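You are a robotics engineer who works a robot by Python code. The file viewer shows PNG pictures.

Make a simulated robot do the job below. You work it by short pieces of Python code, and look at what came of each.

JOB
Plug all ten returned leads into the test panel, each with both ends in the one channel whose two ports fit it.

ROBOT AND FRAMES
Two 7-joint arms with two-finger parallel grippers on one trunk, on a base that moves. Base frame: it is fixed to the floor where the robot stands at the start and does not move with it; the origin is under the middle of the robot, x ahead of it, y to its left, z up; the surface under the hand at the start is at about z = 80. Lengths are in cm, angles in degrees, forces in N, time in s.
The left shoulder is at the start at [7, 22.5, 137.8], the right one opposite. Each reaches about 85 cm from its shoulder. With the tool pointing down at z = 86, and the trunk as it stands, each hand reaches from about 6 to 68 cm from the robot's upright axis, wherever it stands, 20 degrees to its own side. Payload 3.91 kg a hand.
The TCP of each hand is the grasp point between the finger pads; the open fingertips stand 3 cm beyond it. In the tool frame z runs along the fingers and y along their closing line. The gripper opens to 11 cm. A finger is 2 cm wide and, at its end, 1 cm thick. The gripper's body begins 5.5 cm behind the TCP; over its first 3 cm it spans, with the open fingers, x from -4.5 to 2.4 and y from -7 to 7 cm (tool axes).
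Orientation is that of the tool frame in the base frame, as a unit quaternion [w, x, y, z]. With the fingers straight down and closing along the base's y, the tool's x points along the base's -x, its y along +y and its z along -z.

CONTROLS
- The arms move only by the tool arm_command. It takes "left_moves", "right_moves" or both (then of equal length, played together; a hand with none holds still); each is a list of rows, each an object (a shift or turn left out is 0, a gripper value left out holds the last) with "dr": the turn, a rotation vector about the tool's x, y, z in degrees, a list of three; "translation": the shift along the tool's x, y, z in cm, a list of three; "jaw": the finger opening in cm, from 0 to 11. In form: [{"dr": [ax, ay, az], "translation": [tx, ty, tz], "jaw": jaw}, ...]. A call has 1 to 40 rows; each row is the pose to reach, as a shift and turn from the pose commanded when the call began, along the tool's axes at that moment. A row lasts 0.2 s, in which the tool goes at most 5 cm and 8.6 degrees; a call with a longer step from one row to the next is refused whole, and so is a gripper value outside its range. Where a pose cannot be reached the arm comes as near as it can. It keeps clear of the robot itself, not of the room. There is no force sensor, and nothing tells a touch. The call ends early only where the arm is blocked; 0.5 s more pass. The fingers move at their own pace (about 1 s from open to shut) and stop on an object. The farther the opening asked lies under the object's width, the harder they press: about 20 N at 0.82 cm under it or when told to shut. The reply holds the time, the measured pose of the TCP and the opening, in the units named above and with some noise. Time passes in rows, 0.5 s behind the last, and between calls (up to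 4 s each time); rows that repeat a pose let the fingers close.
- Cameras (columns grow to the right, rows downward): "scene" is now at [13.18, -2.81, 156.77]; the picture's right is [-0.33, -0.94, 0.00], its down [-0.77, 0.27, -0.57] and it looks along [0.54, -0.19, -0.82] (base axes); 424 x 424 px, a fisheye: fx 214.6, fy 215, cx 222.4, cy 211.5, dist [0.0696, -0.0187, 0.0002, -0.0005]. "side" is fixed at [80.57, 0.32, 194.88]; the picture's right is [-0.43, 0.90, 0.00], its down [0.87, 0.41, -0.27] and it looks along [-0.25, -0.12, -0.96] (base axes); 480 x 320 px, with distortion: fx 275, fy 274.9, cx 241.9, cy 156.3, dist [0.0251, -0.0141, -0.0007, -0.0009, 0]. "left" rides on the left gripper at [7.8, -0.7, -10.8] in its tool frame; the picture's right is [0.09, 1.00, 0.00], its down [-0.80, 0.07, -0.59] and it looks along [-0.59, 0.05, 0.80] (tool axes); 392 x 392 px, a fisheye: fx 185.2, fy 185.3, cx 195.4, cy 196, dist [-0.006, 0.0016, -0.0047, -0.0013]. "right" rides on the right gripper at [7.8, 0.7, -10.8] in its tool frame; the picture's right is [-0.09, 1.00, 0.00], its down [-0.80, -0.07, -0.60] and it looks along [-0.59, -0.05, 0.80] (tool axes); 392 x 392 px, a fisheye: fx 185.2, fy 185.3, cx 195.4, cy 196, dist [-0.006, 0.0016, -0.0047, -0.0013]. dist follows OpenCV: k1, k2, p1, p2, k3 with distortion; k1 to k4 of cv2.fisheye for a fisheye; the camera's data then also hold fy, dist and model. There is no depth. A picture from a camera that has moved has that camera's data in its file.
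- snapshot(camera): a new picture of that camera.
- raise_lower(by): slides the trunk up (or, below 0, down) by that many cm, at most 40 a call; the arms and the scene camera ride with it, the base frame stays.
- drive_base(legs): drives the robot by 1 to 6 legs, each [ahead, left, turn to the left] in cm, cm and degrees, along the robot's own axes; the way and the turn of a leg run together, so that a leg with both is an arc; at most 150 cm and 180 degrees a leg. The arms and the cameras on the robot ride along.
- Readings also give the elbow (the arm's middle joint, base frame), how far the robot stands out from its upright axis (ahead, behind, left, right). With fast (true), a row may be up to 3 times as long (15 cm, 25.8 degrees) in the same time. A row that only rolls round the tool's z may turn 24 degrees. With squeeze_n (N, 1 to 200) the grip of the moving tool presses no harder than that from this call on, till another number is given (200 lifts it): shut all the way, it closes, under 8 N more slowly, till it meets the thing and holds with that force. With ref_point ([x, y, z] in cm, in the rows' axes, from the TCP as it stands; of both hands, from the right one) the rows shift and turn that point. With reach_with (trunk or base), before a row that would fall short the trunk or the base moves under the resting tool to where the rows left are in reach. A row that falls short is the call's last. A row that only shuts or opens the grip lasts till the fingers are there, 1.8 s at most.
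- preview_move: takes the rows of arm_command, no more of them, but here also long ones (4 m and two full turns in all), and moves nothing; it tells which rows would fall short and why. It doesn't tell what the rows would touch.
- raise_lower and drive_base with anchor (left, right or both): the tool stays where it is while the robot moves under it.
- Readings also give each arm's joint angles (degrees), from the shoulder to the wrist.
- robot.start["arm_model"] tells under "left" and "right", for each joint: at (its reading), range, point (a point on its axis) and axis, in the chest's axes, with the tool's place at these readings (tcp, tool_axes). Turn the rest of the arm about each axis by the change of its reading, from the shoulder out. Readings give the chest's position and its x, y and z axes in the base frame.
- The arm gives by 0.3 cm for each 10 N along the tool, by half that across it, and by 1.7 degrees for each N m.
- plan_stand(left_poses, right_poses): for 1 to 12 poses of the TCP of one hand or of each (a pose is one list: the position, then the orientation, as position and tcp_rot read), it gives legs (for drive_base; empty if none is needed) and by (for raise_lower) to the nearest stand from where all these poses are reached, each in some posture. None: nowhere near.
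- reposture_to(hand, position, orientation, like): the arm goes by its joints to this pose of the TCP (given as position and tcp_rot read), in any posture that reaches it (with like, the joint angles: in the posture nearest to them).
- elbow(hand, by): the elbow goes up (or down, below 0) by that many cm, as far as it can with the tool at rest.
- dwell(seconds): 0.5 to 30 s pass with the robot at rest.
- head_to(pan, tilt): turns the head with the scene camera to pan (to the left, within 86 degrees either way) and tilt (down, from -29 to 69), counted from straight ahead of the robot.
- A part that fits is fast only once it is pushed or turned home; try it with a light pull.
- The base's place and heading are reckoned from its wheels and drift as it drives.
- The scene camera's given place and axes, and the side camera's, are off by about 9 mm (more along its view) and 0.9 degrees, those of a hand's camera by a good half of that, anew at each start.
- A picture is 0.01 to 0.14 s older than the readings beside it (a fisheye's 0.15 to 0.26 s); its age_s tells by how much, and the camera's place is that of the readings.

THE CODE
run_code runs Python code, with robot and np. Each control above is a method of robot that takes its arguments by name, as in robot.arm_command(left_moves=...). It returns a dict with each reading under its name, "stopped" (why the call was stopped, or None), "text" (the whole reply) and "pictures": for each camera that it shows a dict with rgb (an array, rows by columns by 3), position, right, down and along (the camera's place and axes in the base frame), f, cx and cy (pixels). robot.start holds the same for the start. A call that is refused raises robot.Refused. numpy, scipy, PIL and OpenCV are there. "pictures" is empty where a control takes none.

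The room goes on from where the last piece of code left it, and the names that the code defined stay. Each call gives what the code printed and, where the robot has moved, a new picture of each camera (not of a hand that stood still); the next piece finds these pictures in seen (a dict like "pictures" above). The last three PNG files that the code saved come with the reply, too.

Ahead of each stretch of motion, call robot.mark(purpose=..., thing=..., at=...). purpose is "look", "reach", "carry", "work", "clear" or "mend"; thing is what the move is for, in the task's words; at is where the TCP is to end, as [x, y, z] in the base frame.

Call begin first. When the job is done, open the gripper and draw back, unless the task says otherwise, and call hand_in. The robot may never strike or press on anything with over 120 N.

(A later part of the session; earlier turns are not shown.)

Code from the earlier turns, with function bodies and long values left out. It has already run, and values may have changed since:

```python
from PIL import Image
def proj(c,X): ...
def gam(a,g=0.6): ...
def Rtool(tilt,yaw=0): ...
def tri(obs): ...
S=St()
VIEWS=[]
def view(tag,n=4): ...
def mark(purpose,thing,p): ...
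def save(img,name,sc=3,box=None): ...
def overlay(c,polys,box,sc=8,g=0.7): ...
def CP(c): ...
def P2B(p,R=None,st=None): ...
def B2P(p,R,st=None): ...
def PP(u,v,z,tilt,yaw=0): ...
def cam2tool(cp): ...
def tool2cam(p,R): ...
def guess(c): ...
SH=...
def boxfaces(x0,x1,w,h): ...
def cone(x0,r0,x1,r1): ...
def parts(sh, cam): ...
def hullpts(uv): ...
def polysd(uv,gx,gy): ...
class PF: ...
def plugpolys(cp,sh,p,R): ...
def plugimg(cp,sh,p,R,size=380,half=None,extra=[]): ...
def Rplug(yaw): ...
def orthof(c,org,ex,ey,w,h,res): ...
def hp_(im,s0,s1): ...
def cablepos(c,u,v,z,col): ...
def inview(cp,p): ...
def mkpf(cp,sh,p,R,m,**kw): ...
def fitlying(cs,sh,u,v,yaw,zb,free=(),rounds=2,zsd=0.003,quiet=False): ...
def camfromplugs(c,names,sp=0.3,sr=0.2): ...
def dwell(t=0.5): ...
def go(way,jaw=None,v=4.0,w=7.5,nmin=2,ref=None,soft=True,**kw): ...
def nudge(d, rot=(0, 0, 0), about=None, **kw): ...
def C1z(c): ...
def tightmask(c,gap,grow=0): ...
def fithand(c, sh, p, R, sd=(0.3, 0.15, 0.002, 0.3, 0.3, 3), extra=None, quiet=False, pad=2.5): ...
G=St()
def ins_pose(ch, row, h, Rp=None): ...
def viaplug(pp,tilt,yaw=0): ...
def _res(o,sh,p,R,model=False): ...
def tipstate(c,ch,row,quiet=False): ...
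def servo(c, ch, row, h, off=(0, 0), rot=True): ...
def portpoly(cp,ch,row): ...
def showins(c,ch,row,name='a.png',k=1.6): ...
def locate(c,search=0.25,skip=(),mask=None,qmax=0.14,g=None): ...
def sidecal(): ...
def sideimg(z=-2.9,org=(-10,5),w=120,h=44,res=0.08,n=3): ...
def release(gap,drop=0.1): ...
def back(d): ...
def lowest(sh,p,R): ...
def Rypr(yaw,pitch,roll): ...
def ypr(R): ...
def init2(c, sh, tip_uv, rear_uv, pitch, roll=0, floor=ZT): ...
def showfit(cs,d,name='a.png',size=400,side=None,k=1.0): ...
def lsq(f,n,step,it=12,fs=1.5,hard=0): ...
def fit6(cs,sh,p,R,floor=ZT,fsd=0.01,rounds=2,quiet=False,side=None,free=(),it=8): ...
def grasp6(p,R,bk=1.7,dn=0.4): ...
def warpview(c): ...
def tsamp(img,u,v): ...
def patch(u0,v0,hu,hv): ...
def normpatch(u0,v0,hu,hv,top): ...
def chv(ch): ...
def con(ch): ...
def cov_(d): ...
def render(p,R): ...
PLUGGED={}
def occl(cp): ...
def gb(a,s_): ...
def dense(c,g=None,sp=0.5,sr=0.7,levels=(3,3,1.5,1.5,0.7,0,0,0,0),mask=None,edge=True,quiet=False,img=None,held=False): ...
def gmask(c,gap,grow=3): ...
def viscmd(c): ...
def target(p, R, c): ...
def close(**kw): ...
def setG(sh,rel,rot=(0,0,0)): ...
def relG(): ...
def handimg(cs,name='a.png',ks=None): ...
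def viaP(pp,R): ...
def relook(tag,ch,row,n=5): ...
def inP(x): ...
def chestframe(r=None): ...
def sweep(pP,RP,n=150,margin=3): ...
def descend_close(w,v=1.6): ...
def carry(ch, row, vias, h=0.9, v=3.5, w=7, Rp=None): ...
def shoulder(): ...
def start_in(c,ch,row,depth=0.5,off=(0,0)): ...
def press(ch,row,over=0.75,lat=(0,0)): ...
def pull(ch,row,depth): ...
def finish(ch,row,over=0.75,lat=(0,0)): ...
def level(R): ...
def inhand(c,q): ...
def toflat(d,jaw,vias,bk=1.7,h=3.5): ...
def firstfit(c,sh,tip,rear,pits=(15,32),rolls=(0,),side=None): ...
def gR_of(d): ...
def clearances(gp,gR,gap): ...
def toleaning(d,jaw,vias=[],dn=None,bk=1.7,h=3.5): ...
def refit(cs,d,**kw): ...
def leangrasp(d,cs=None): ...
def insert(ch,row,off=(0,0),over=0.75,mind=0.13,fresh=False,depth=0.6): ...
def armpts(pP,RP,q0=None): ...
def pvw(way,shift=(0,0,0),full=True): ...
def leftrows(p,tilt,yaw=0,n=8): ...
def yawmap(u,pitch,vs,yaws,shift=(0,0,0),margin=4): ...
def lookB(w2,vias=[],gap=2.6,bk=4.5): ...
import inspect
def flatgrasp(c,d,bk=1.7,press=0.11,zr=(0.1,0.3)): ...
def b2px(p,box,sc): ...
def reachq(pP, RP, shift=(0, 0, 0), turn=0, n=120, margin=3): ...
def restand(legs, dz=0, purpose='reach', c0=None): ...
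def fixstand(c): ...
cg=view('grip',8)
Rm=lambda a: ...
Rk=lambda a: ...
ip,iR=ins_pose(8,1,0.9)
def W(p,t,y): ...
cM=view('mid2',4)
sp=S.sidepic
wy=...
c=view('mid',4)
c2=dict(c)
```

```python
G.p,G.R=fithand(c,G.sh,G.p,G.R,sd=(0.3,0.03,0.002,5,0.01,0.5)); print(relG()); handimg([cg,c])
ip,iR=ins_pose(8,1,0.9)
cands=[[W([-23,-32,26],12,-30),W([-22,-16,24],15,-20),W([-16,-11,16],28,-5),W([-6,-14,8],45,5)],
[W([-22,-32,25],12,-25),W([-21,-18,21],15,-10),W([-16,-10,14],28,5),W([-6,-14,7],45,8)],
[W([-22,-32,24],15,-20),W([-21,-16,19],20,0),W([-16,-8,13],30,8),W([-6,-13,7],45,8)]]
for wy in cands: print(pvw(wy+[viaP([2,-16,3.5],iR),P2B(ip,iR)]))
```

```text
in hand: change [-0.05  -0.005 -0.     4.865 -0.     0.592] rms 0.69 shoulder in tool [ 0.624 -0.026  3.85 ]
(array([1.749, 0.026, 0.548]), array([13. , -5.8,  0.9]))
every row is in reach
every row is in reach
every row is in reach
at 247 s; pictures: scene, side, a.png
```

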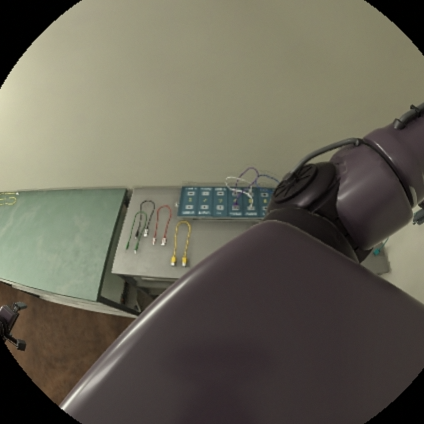

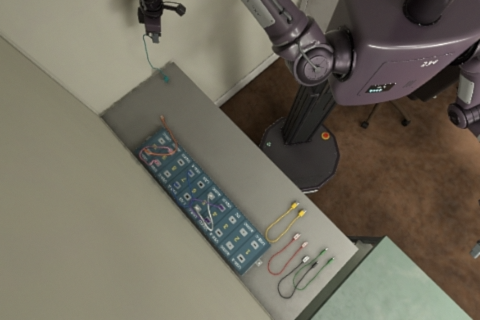

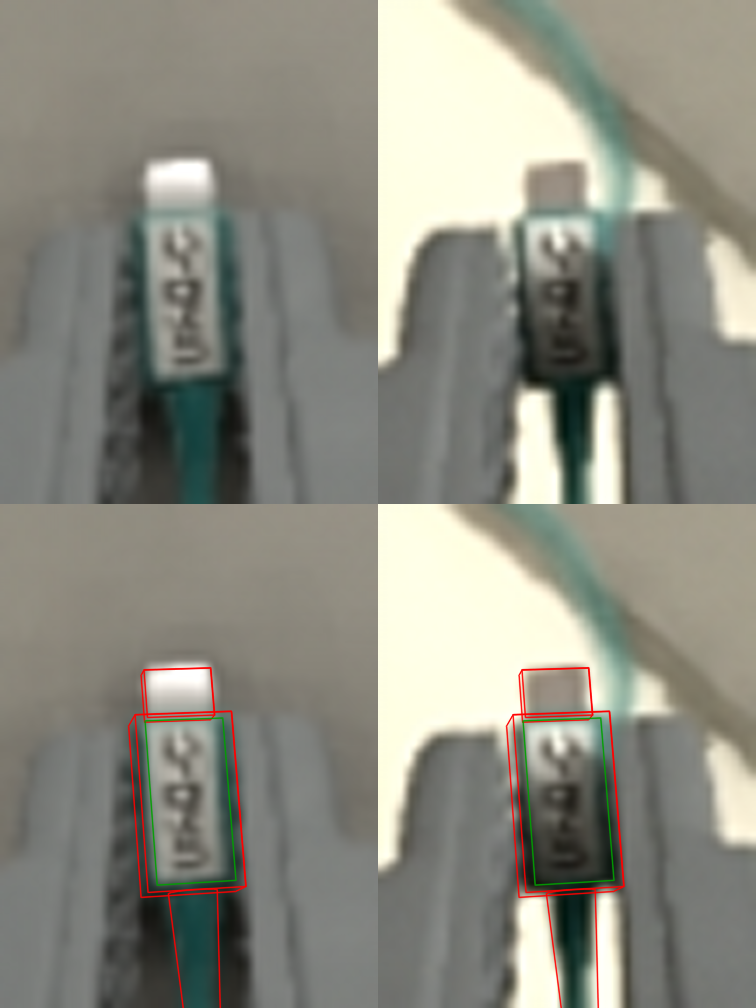

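```python
setG(SH['USBC'],[1.798,0.018,0.553],(7,-5.7,0))
vias=[([-23,-32,26],Rtool(12,-30)),([-22,-16,24],Rtool(15,-20)),([-16,-11,16],Rtool(28,-5)),([-6,-14,8],Rtool(45,5)),([2,-16,3.5],1.0)]
c=carry(8,1,vias,h=0.9,v=3.2)
showins(c,8,1); Image.fromarray(sideimg(org=(-12,-20),w=56,h=40,res=0.05,n=6)).save('c.png'); save(gam(c['rgb'],0.8),'b.png',3)
```

```text
t 252.5 rows 23 tcp [78.26 -9.16 87.94] meas-cmd [-0.01 -0.19  0.23] [-0.14 -0.49 -0.39] gap 1.1 q [-33.3, 85.0, -67.2, 79.4, 47.2, -31.0, 129.9] chest 137.77
t 253.2 meas-cmd [-0.04 -0.21  0.24] [-0.16 -0.39 -0.4 ] gap 1.1 [-33.3, 85.1, -67.2, 79.4, 47.2, -31.0, 129.9]
preins px 32589 edge 1 rms 5.6 last 0.002 sd 0.005 0.02 tool [  0.93 -16.45   4.62] vis-read [-0.42 -0.08  0.17] [-0.2  -0.01 -0.08] vis-cmd [-0.45 -0.27  0.42] [-0.41 -0.47 -0.5 ]
  tip-port [-0.075 -0.205  1.06 ] turn [-0.31 -0.37 -0.35]
at 255 s; pictures: scene, right, side, a.png, c.png, b.png
```

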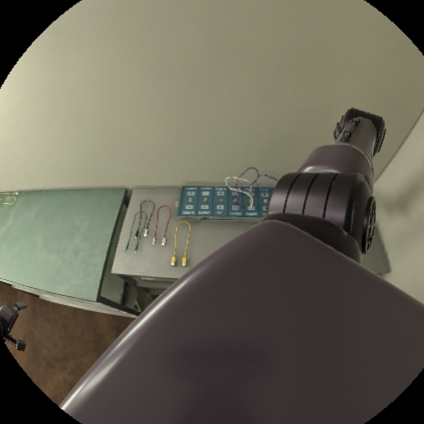

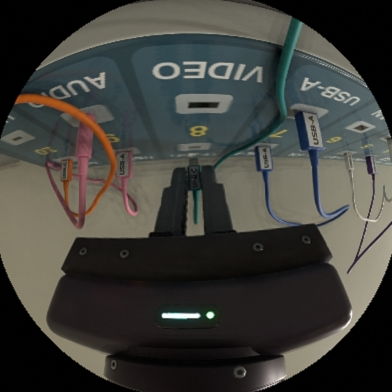

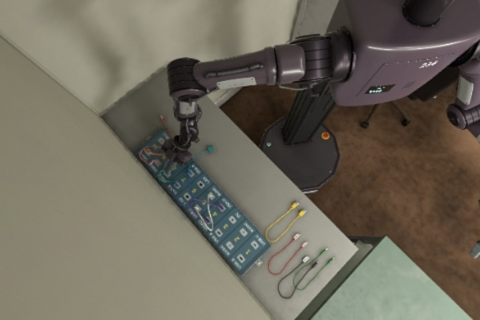

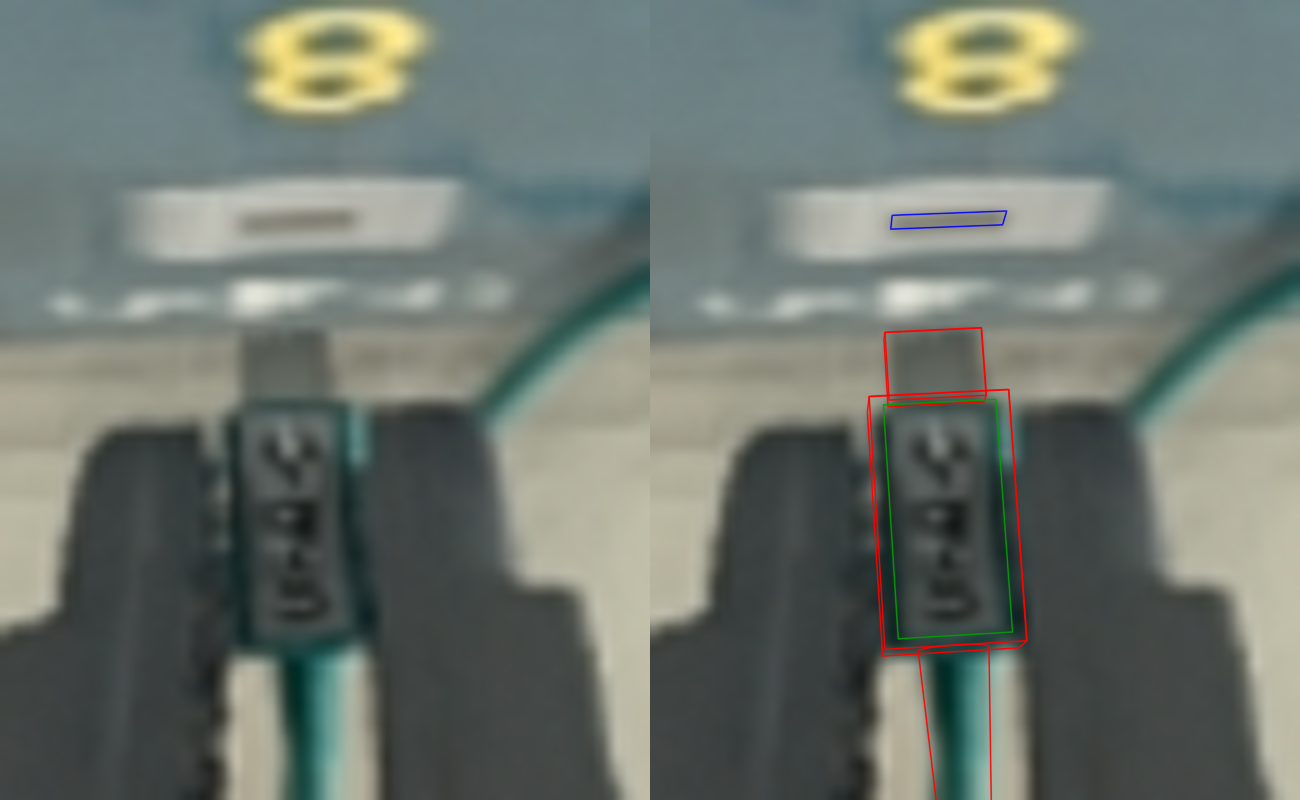

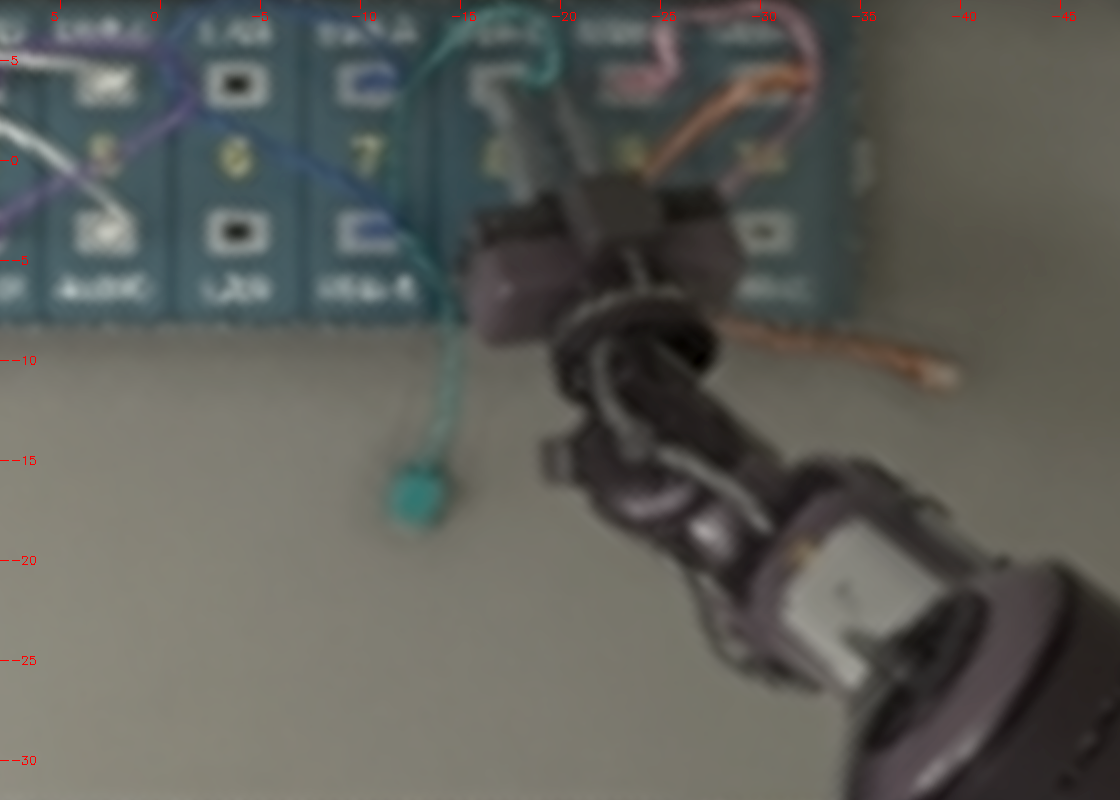

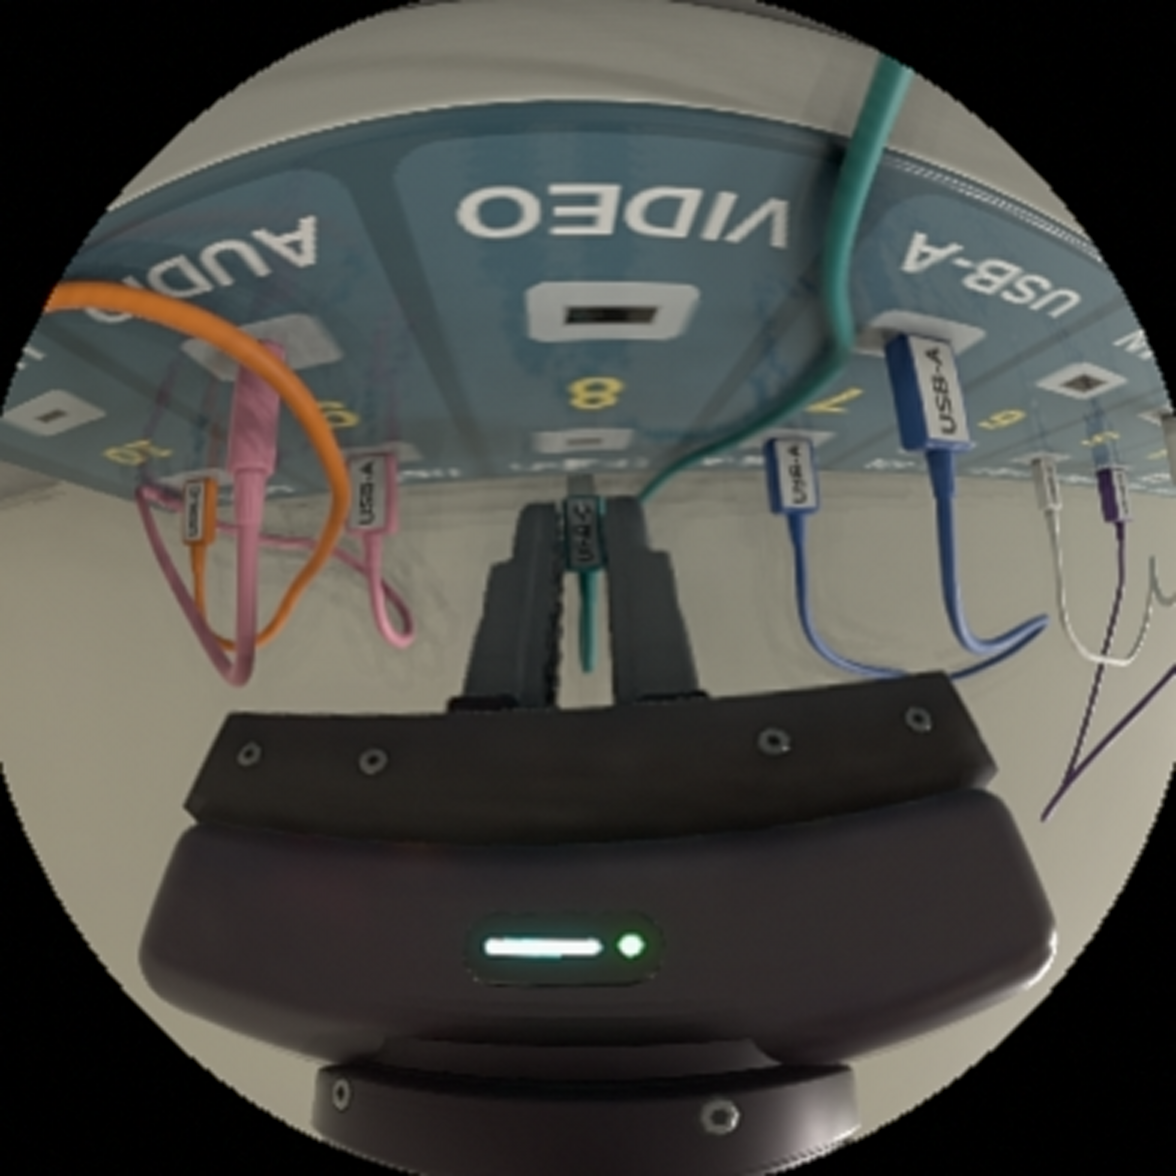

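```python
S.DI=np.array([-0.43,-0.2,0.35]); S.DR=np.array([-0.3,-0.35,-0.35])
print(insert(8,1,mind=0.08))
```

```text
t 256.4 rows 7 tcp [78.26 -9.05 86.69] meas-cmd [-0.12 -0.26  0.62] [-0.18 -0.63 -0.09] gap 1.1 q [-32.1, 82.0, -66.5, 75.9, 46.3, -28.9, 129.0] chest 137.77
in px 29829 edge 0 rms 5.4 last 0.003 sd 0.005 0.03 tool [  0.98 -16.27   3.42] vis-read [-0.43 -0.    0.23] [-0.17  0.01 -0.07] vis-cmd [-0.51 -0.28  0.86] [-0.36 -0.65 -0.24]
  tip-port [-0.047  0.027 -0.145] turn [ 0.06 -0.18  0.26]
t 257.2 rows 3 tcp [78.4  -9.02 86.16] meas-cmd [-0.05 -0.24  0.81] [-0.46 -1.29 -0.34] gap 1.1 q [-31.6, 81.2, -66.1, 75.1, 45.3, -28.7, 128.7] chest 137.81
home px 28731 edge 0 rms 5.5 last 0.02 sd 0.005 0.03 tool [  0.99 -16.26   3.19] vis-read [-0.53 -0.    0.52] [-0.12 -0.27 -0.01] vis-cmd [-0.57 -0.27  1.35] [-0.63 -1.62 -0.44]
  tip-port [-0.015  0.011 -0.361] turn [-0.22 -0.45  0.05]
NOT HOME
False
at 257 s; pictures: scene, right, side, a.png
```

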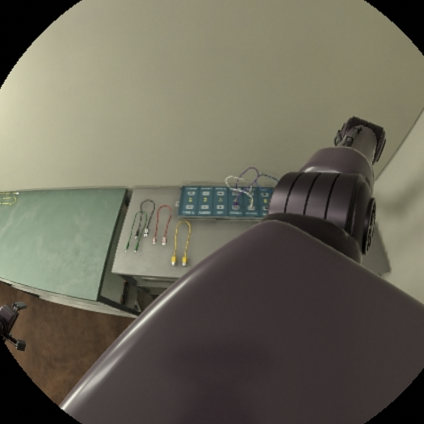

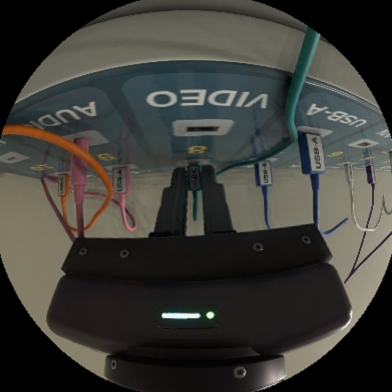

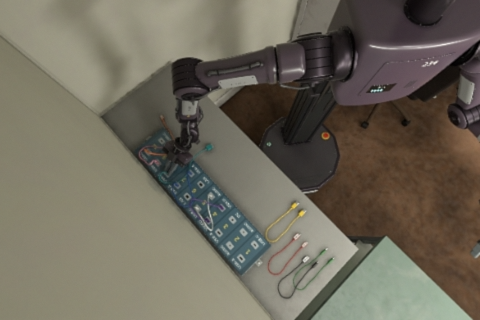

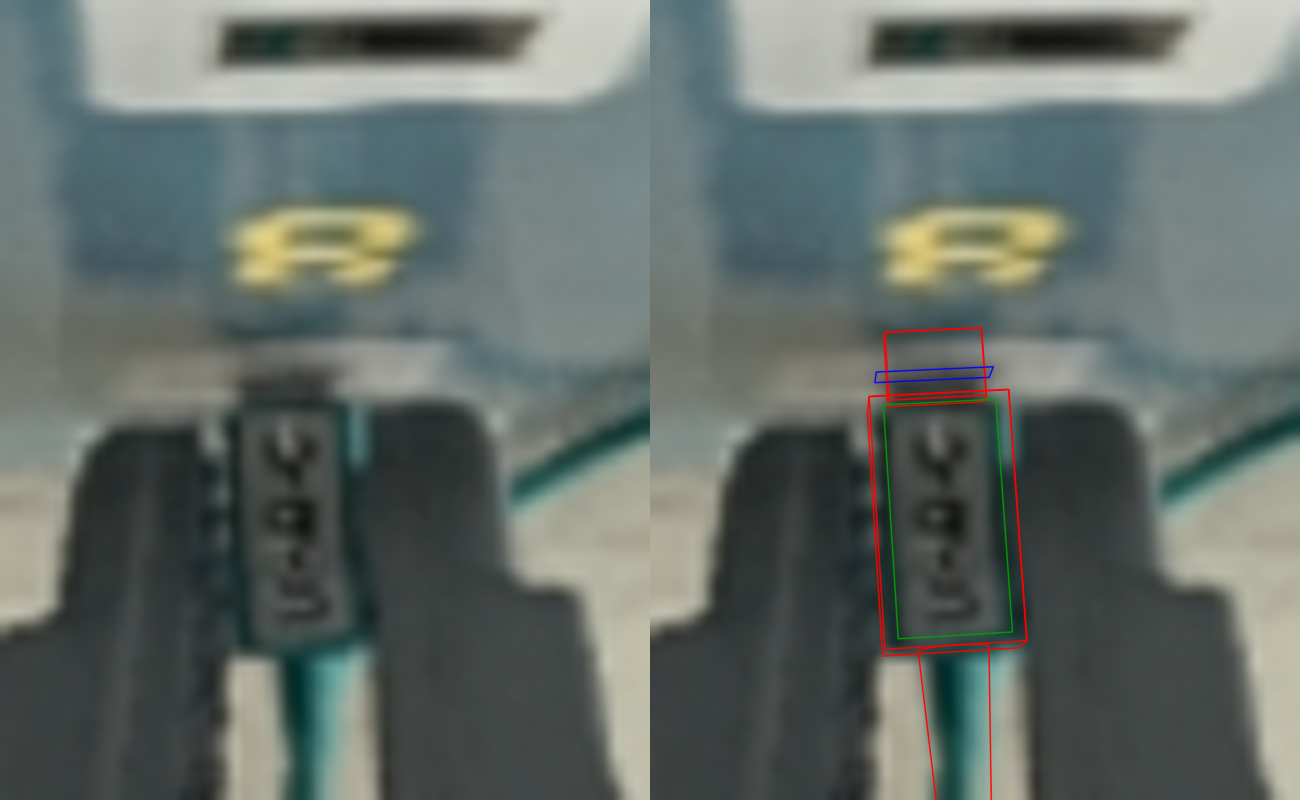

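```python
c=relook('home2',8,1); e,_=tipstate(c,8,1,True)
if -e[2]>0.52:
    c=pull(8,1,-e[2]); e2,_=tipstate(c,8,1,True); print('HOME',-e[2],-e2[2]); PLUGGED[(8,1)]=S.thing
showins(c,8,1)
```

```text
home2 px 28722 edge 0 rms 5.4 last 0.006 sd 0.005 0.03 tool [  0.99 -16.26   3.19] vis-read [-0.53 -0.    0.53] [-0.12 -0.29 -0.01] vis-cmd [-0.57 -0.27  1.36] [-0.63 -1.64 -0.44]
  tip-port [-0.015  0.012 -0.358] turn [-0.22 -0.47  0.05]
at 257 s; pictures: a.png
```

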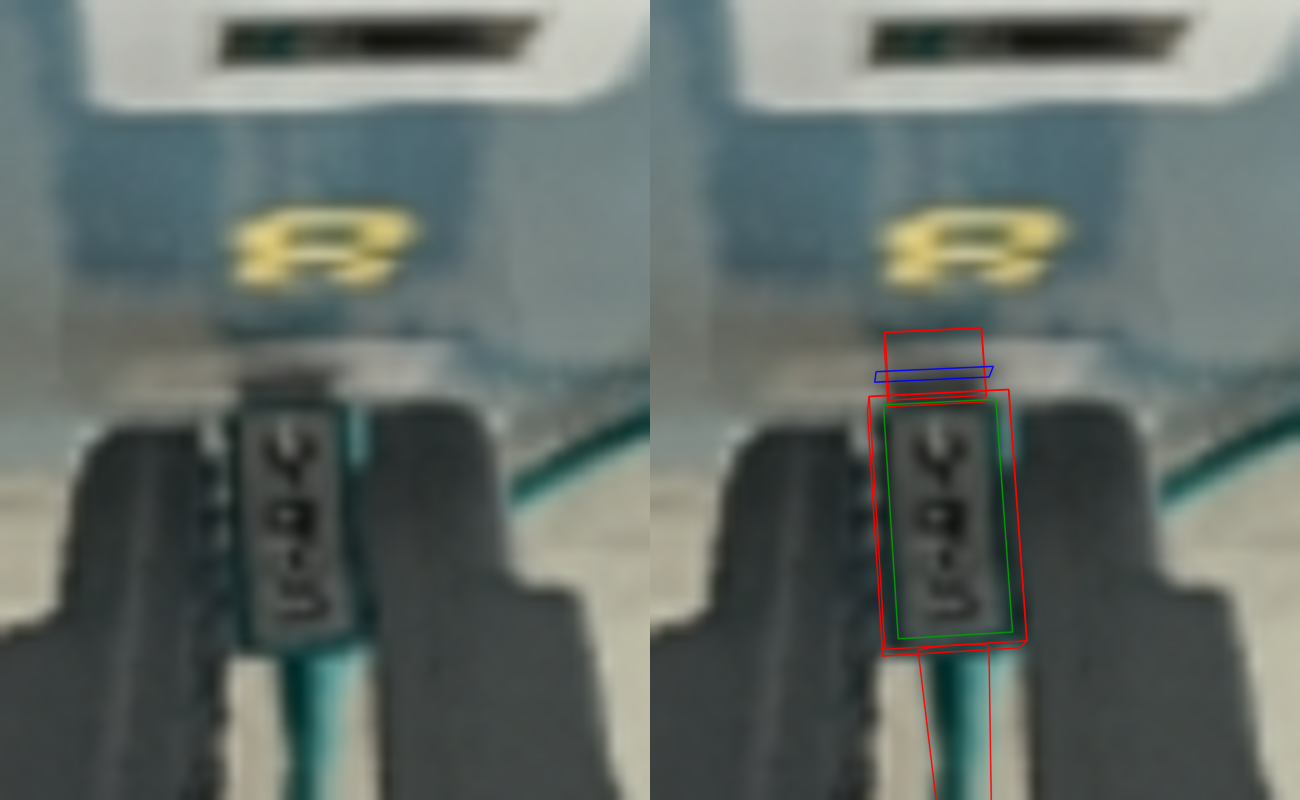

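```python
c=pull(8,1,0.58); e2,_=tipstate(c,8,1,True); showins(c,8,1)
if -e2[2]>0.52: PLUGGED[(8,1)]=S.thing; print('HOME')
def finish(ch,row,over=0.75,lat=(0,0)):
    c=press(ch,row,over,lat); e,_=tipstate(c,ch,row,True); dep=-e[2]
    lagz=(cam2tool(c['cp'])[0]-cam2tool(guess(c))[0])[2]-0.17     # the picture is older than the readings
    if lagz>0.12: dep=min(dep+lagz,G.sh['Lt']); print('by the readings',round(dep,3))
    if dep<G.sh['Lt']-0.08: print('NOT HOME'); showins(c,ch,row); return False
    c=pull(ch,row,dep); showins(c,ch,row); e2,_=tipstate(c,ch,row,True); print('depth %.3f -> %.3f'%(dep,-e2[2]))
    if -e2[2]<G.sh['Lt']-0.08: print('NOT HOME after pull'); return False
    PLUGGED[(ch,row)]=S.thing; return True
```

```text
t 258.0 rows 3 tcp [78.45 -9.06 86.2 ] meas-cmd [ 0.07 -0.27 -0.06] [-0.3   0.24 -0.29] gap 1.09 q [-32.1, 82.2, -66.3, 76.1, 45.3, -28.4, 129.4] chest 137.77
pull px 29016 edge 1 rms 5.4 last 0.003 sd 0.005 0.03 tool [  1.05 -16.27   2.96] vis-read [-0.48 -0.01  0.18] [-0.2  -0.06 -0.24] vis-cmd [-0.43 -0.28  0.21] [-0.52  0.18 -0.52]
  tip-port [-0.022  0.001 -0.643] turn [-0.1   0.65 -0.02]
HOME
at 258 s; pictures: scene, side, a.png
```

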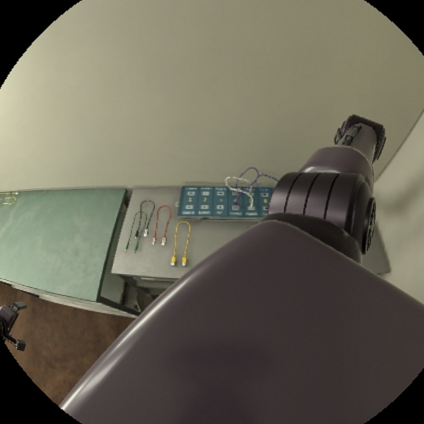

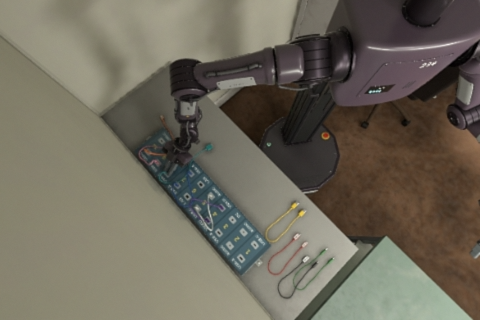

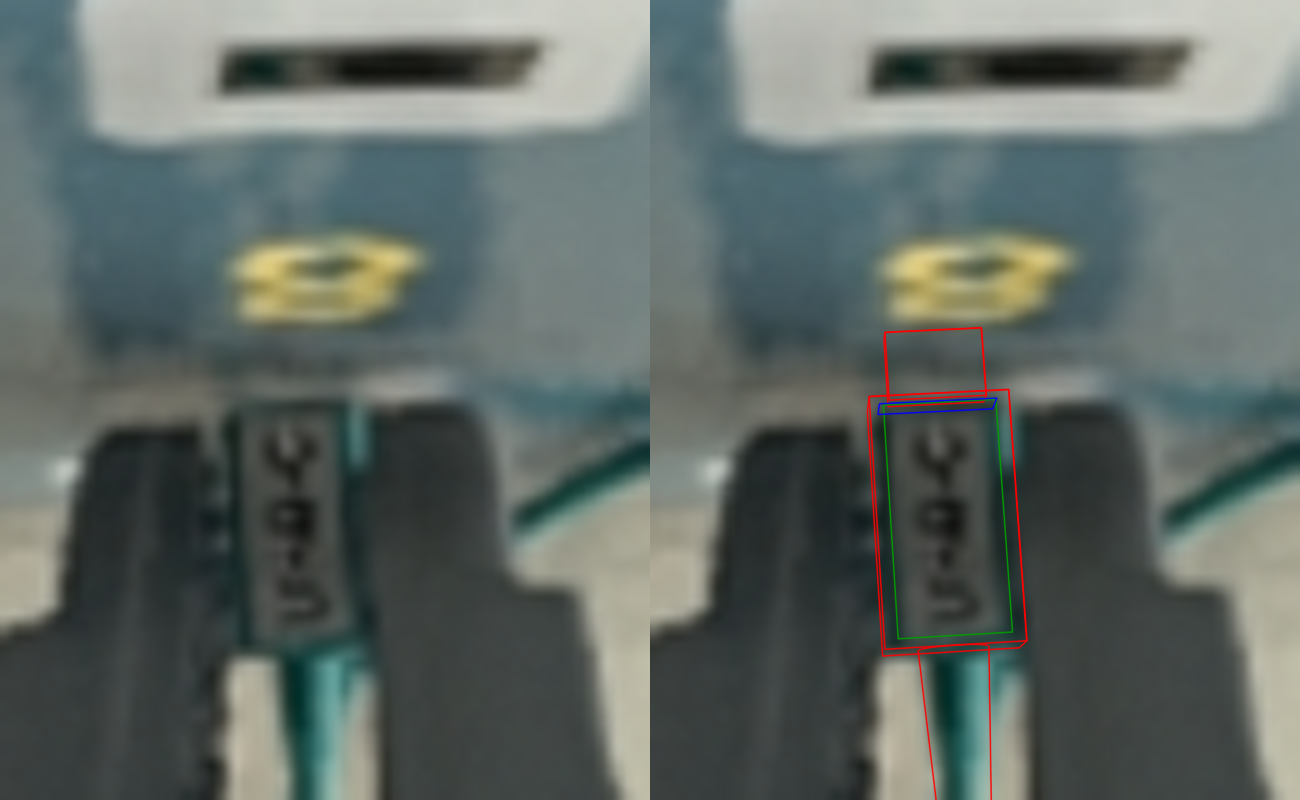

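```python
cB1=lookB(PP(-11,-13.5,9.5,5,-2),gap=2.4)
```

```text
t 259.2 rows 2 tcp [78.45 -8.85 86.52] meas-cmd [ 0.08 -0.07  0.36] [-0.3  -0.13 -0.08] gap 2.41 q [-32.1, 82.0, -66.2, 75.8, 45.6, -28.5, 129.1] chest 137.87
t 261.6 rows 11 tcp [65.87 -6.53 93.06] meas-cmd [-0.04 -0.31  0.05] [-0.2  -0.19 -0.09] gap 2.41 q [-42.2, 117.3, -63.8, 107.5, 19.8, -1.8, 161.6] chest 138.14
B px 12809 edge 0 rms 5.1 last 0.0 sd 0.018 0.05 tool [-11.26 -13.66   9.84] vis-read [-0.27  0.1   0.23] [-0.15 -0.33  0.13] vis-cmd [-0.26 -0.16  0.34] [-0.48 -0.54  0.06]
at 262 s; pictures: scene, right, side, b.png, c.png
```

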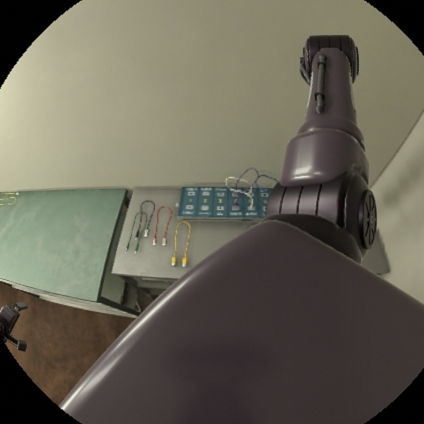

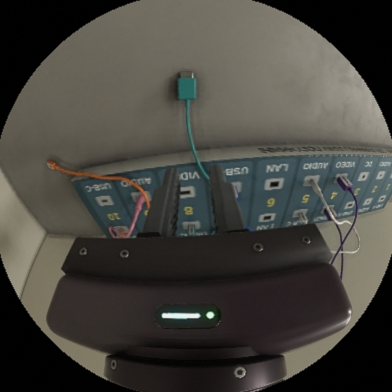

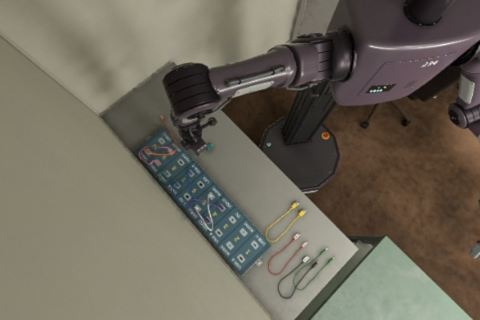

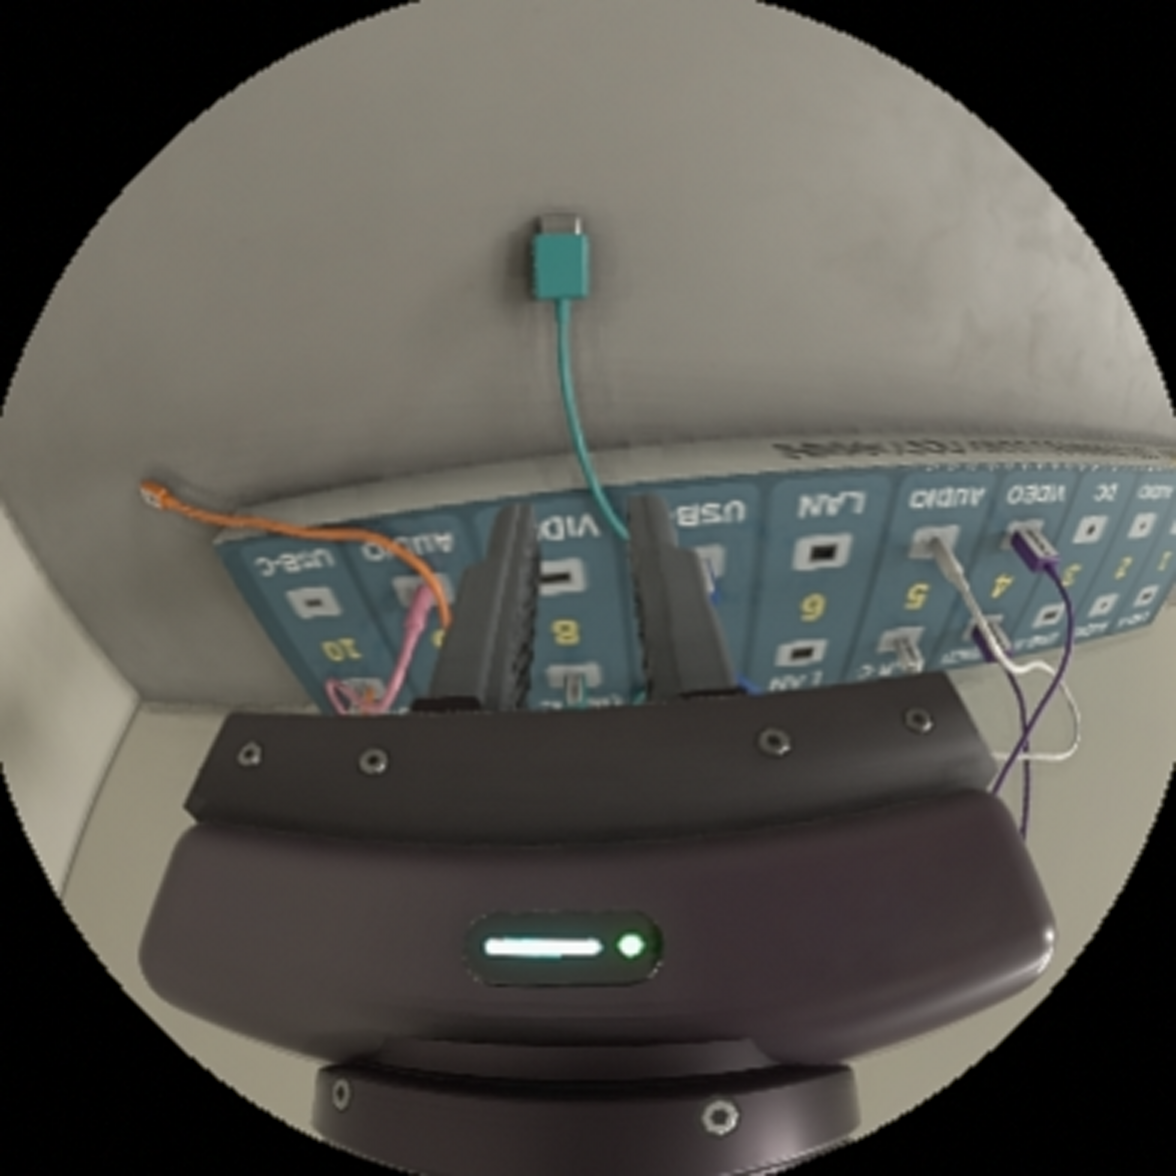

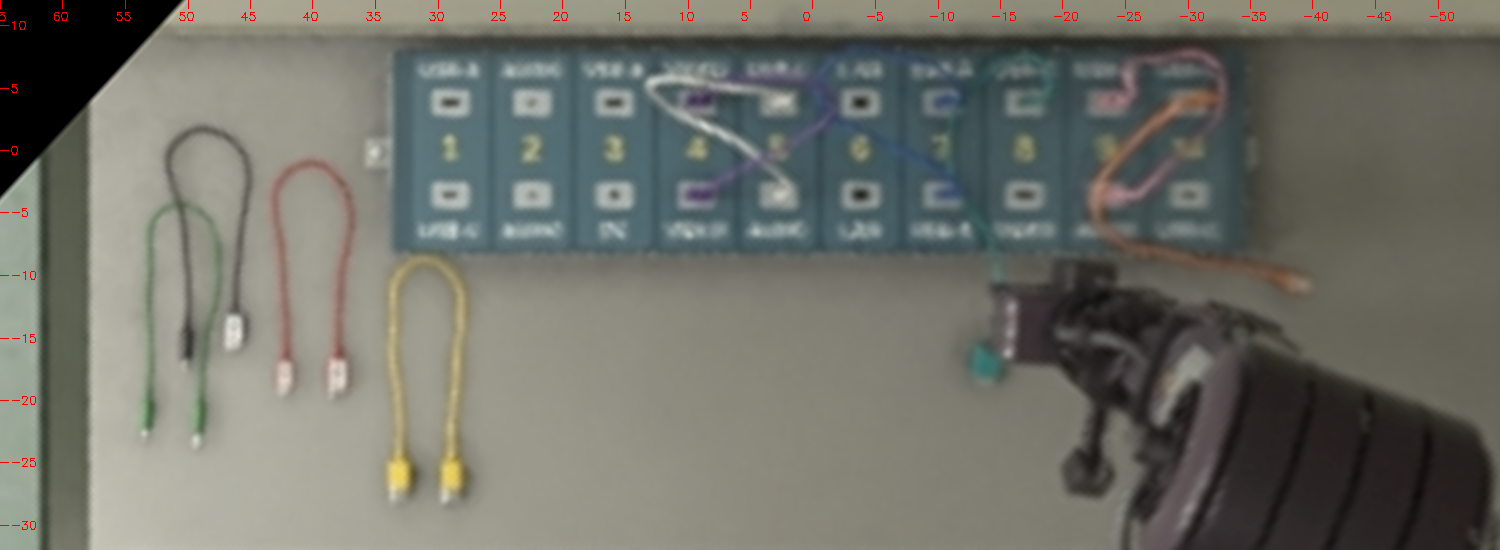

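```python
SH['VID0']=dict(SH['VID'],ll=0,lw=0); SH['USBC0']=dict(SH['USBC'],ll=0,lw=0); SH['USBA0']=dict(SH['USBA'],ll=0,lw=0)
d=firstfit(cB1,SH['VID0'],(560/3,217/3),(561/3,298/3),pits=(8,20),rolls=(0,)); showfit([cB1],d)
```

```text
shoulder [-17.943 -13.598  -2.842] ypr [-6.5 21.6 -4.5] lowest -0.001 rms 0.607 sd [0.   0.   0.01 0.53 0.59 0.15] 1 {}
shoulder [-18.003 -13.639  -2.865] ypr [-5.7 16.5 -2. ] lowest -0.001 rms 0.624 sd [0.   0.01 0.01 0.49 0.62 0.14] 1 {}
at 262 s; pictures: a.png
```

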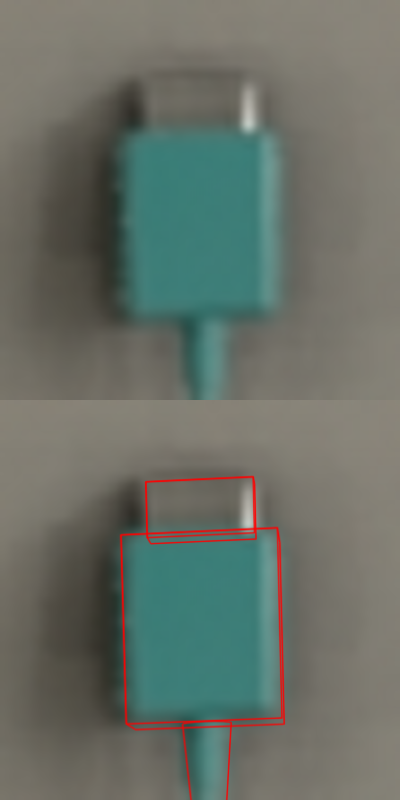

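```python
S.DP=np.array([-0.27,-0.2,0.3]); S.DRP=np.array([-0.3,-0.3,0.1])
c=toleaning(d,3.4); d,db=refit([cB1,c],d)
```

```text
fingers over bench 0.31 body lowest 2.6 over panel 3.0 wrist [ -7. -15.  17.]
t 263.6 rows 8 tcp [60.58 -6.61 86.67] meas-cmd [ 0.05 -0.15 -0.01] [ 0.01 -0.2  -0.05] gap 3.4 q [-46.4, 96.9, -41.3, 83.6, -13.9, 37.3, 150.6] chest 137.79
prepick px 2426 edge 13 rms 5.2 last 0.0 sd 0.031 0.06 tool [-16.61 -13.86   3.48] vis-read [-0.34  0.02  0.28] [-0.08 -0.1   0.01] vis-cmd [-0.22 -0.09  0.31] [-0.13 -0.29  0.04]
shoulder [-17.981 -13.592  -2.822] ypr [-6.4 17.9 -4.9] lowest -0.002 rms 0.582 sd [0.   0.   0.01 0.39 0.48 0.11] 2 {}
shoulder [-17.937 -13.607  -3.261] ypr [-6.4 19.4 -5.6] lowest -0.445 rms 0.577 sd [0.   0.   0.04 0.45 0.53 0.12] 2 {}
at 264 s; pictures: scene, right, side, a.png
```

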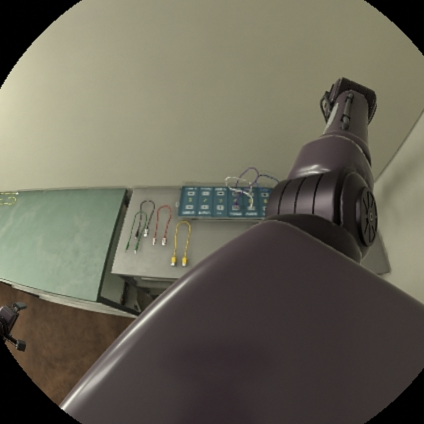

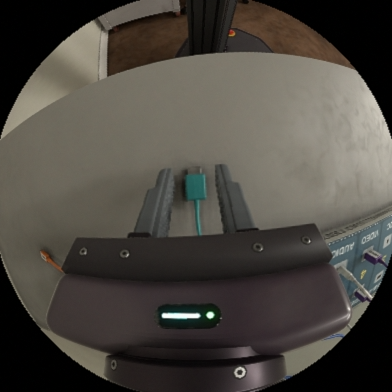

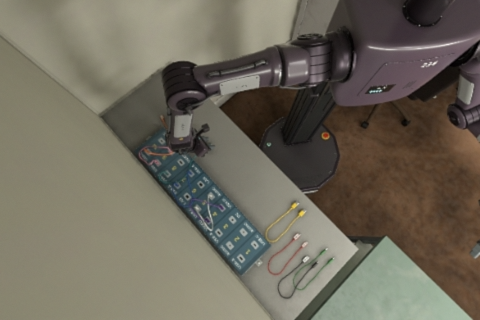

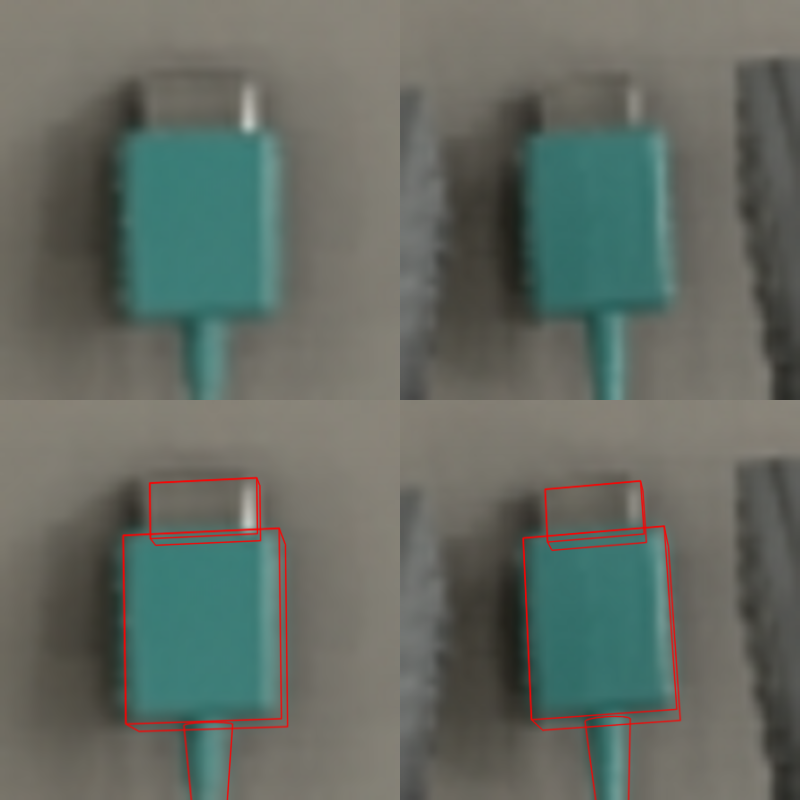

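```python
src=inspect.getsource(fit6).replace("it=8):","it=8,rsd=None,psd=30):",1).replace("30 if sh['k']=='box' else 0.1,30,30","rsd or (30 if sh['k']=='box' else 0.1),psd,30")
exec(src)
y_,p_,r_=ypr(d['R'])
for ro in (-5,-2.5,0,2.5):
    a=fit6([cB1,c],d['sh'],d['p']-[0,0,0.08-abs(ro)*0.016],Rypr(y_,p_,ro),fsd=0.003,rsd=0.01); print('   ',ro,round(a['rms'],4))
    if ro==0: d0=a
a=fit6([cB1,c],d0['sh'],d0['p'],d0['R'],floor=None,rsd=0.01)
a=fit6([cB1,c],d0['sh'],d0['p'],d0['R'],fsd=0.003,rsd=0.01,free=('W','L'))
showfit([cB1,c],d0,size=500)
```

```text
shoulder [-17.967 -13.593  -2.824] ypr [-6.4 18.9 -5. ] lowest -0.002 rms 0.585 sd [0.   0.   0.   0.01 0.45 0.1 ] 2 {}
    -5 0.31
shoulder [-17.962 -13.606  -2.865] ypr [-6.5 19.3 -2.5] lowest -0.002 rms 0.595 sd [0.   0.   0.   0.01 0.49 0.1 ] 2 {}
    -2.5 0.316
shoulder [-17.963 -13.648  -2.903] ypr [-5.7 19.5  0.2] lowest -0.002 rms 0.610 sd [0.01 0.   0.   0.01 0.56 0.11] 2 {}
    0 0.3251
shoulder [-17.965 -13.661  -2.864] ypr [-5.6 20.   2.8] lowest -0.002 rms 0.615 sd [0.01 0.   0.   0.01 0.54 0.1 ] 2 {}
    2.5 0.3316
shoulder [-17.926 -13.661  -3.51 ] ypr [-5.9 20.6  0.1] lowest -0.603 rms 0.595 sd [0.01 0.   0.04 0.01 0.63 0.11] 2 {}
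shoulder [-17.964 -13.652  -2.9  ] ypr [-5.8 18.8  0.2] lowest -0.000 rms 0.589 sd [0.01 0.   0.   0.01 0.66 0.11] 2 {'W': 1.935, 'L': 2.476}
at 264 s; pictures: a.png
```

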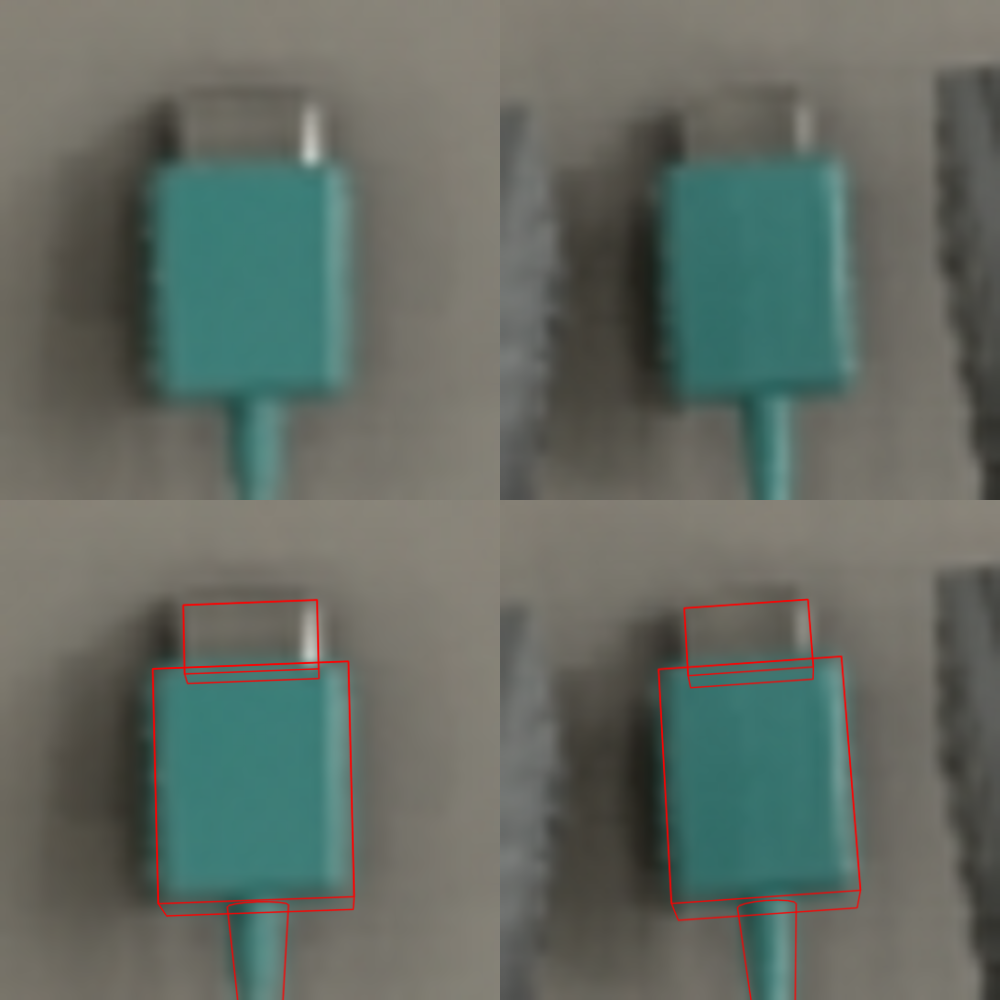

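```python
d=dict(d0); d['R']=Rypr(-6,20,0); d['p']=d0['p']+[0,0.02,0]
S.DP=np.array([-0.24,-0.12,0.3]); S.DRP=np.array([-0.15,-0.25,0.0])
cg=leangrasp(d); print([ (v['tag'],v['gap']) for v in VIEWS if v['tag']=='grip'])
```

```text
t 265.4 rows 6 tcp [61.44 -6.58 83.62] meas-cmd [ 0.08 -0.15  0.19] [-0.22 -0.03 -0.12] gap 1.89 q [-43.5, 87.3, -33.4, 77.5, -28.6, 30.9, 141.9] chest 137.79
grip px 2161 edge 8 rms 5.6 last 0.001 sd 0.039 0.09 tool [-15.78 -13.9    0.21] vis-read [-0.34  0.03  0.11] [-0.05  0.25  0.24] vis-cmd [-0.23 -0.17  0.29] [-0.3   0.19  0.2 ]
rel C1 [ 1.698 -0.063  0.635] tip [ 2.498 -0.067  0.629] [-0.1  0.4 -0.3]
in hand: change [-0.001  0.008 -0.001  0.    -0.    -0.174] rms 0.63 shoulder in tool [ 0.648 -0.013  3.752]
(array([1.697, 0.013, 0.634]), array([-0. ,  0.4, -0.2]))
[('grip', 1.44), ('grip', 1.47), ('grip', 1.48), ('grip', 0.77), ('grip', 1.9), ('grip', 1.9), ('grip', 1.12), ('grip', 0.77), ('grip', 1.07), ('grip', 1.1), ('grip', 1.89)]
at 265 s; pictures: scene, right, side, a.png
```

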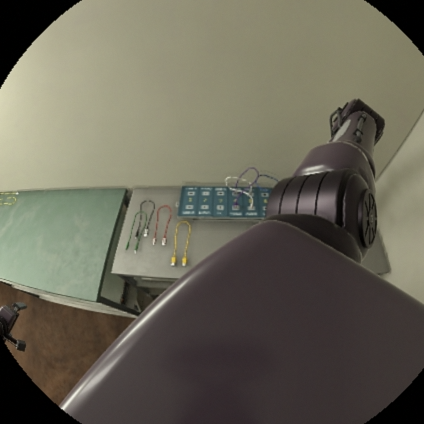

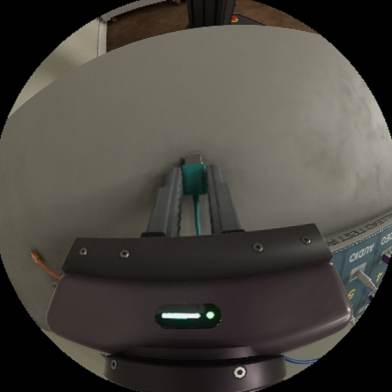

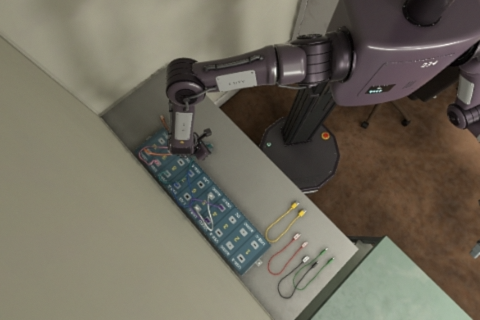

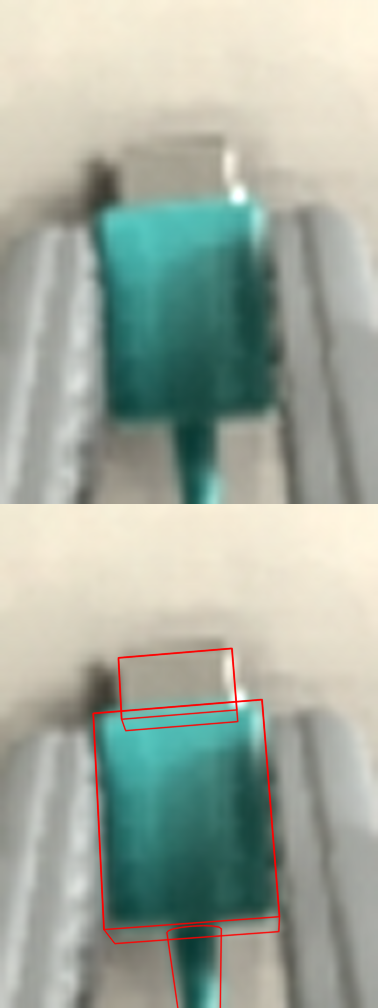

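```python
c=carry(8,0,[(shoulder()+[0,0,3.4],0.15),([-10,-16,3.8],0.72)],h=0.9)
showins(c,8,0); save(gam(c['rgb'],0.8),'b.png',3)
```

```text
t 268.9 rows 12 tcp [71.38 -8.81 88.03] meas-cmd [-0.18 -0.3   0.04] [-0.43 -0.18 -0.04] gap 1.91 q [-37.7, 89.7, -67.0, 93.5, 45.5, -38.2, 133.1] chest 137.82
t 269.4 meas-cmd [-0.2  -0.31  0.03] [-0.43 -0.18 -0.04] gap 1.91 [-37.7, 89.7, -67.0, 93.4, 45.5, -38.2, 133.1]
preins px 12559 edge 0 rms 4.9 last 0.001 sd 0.011 0.04 tool [ -5.83 -16.07   4.82] vis-read [-0.32  0.03  0.25] [-0.24 -0.06 -0.18] vis-cmd [-0.49 -0.31  0.34] [-0.68 -0.28 -0.25]
  tip-port [-0.065 -0.117  0.889] turn [-0.38  0.07  0.1 ]
at 269 s; pictures: scene, right, side, a.png, b.png
```

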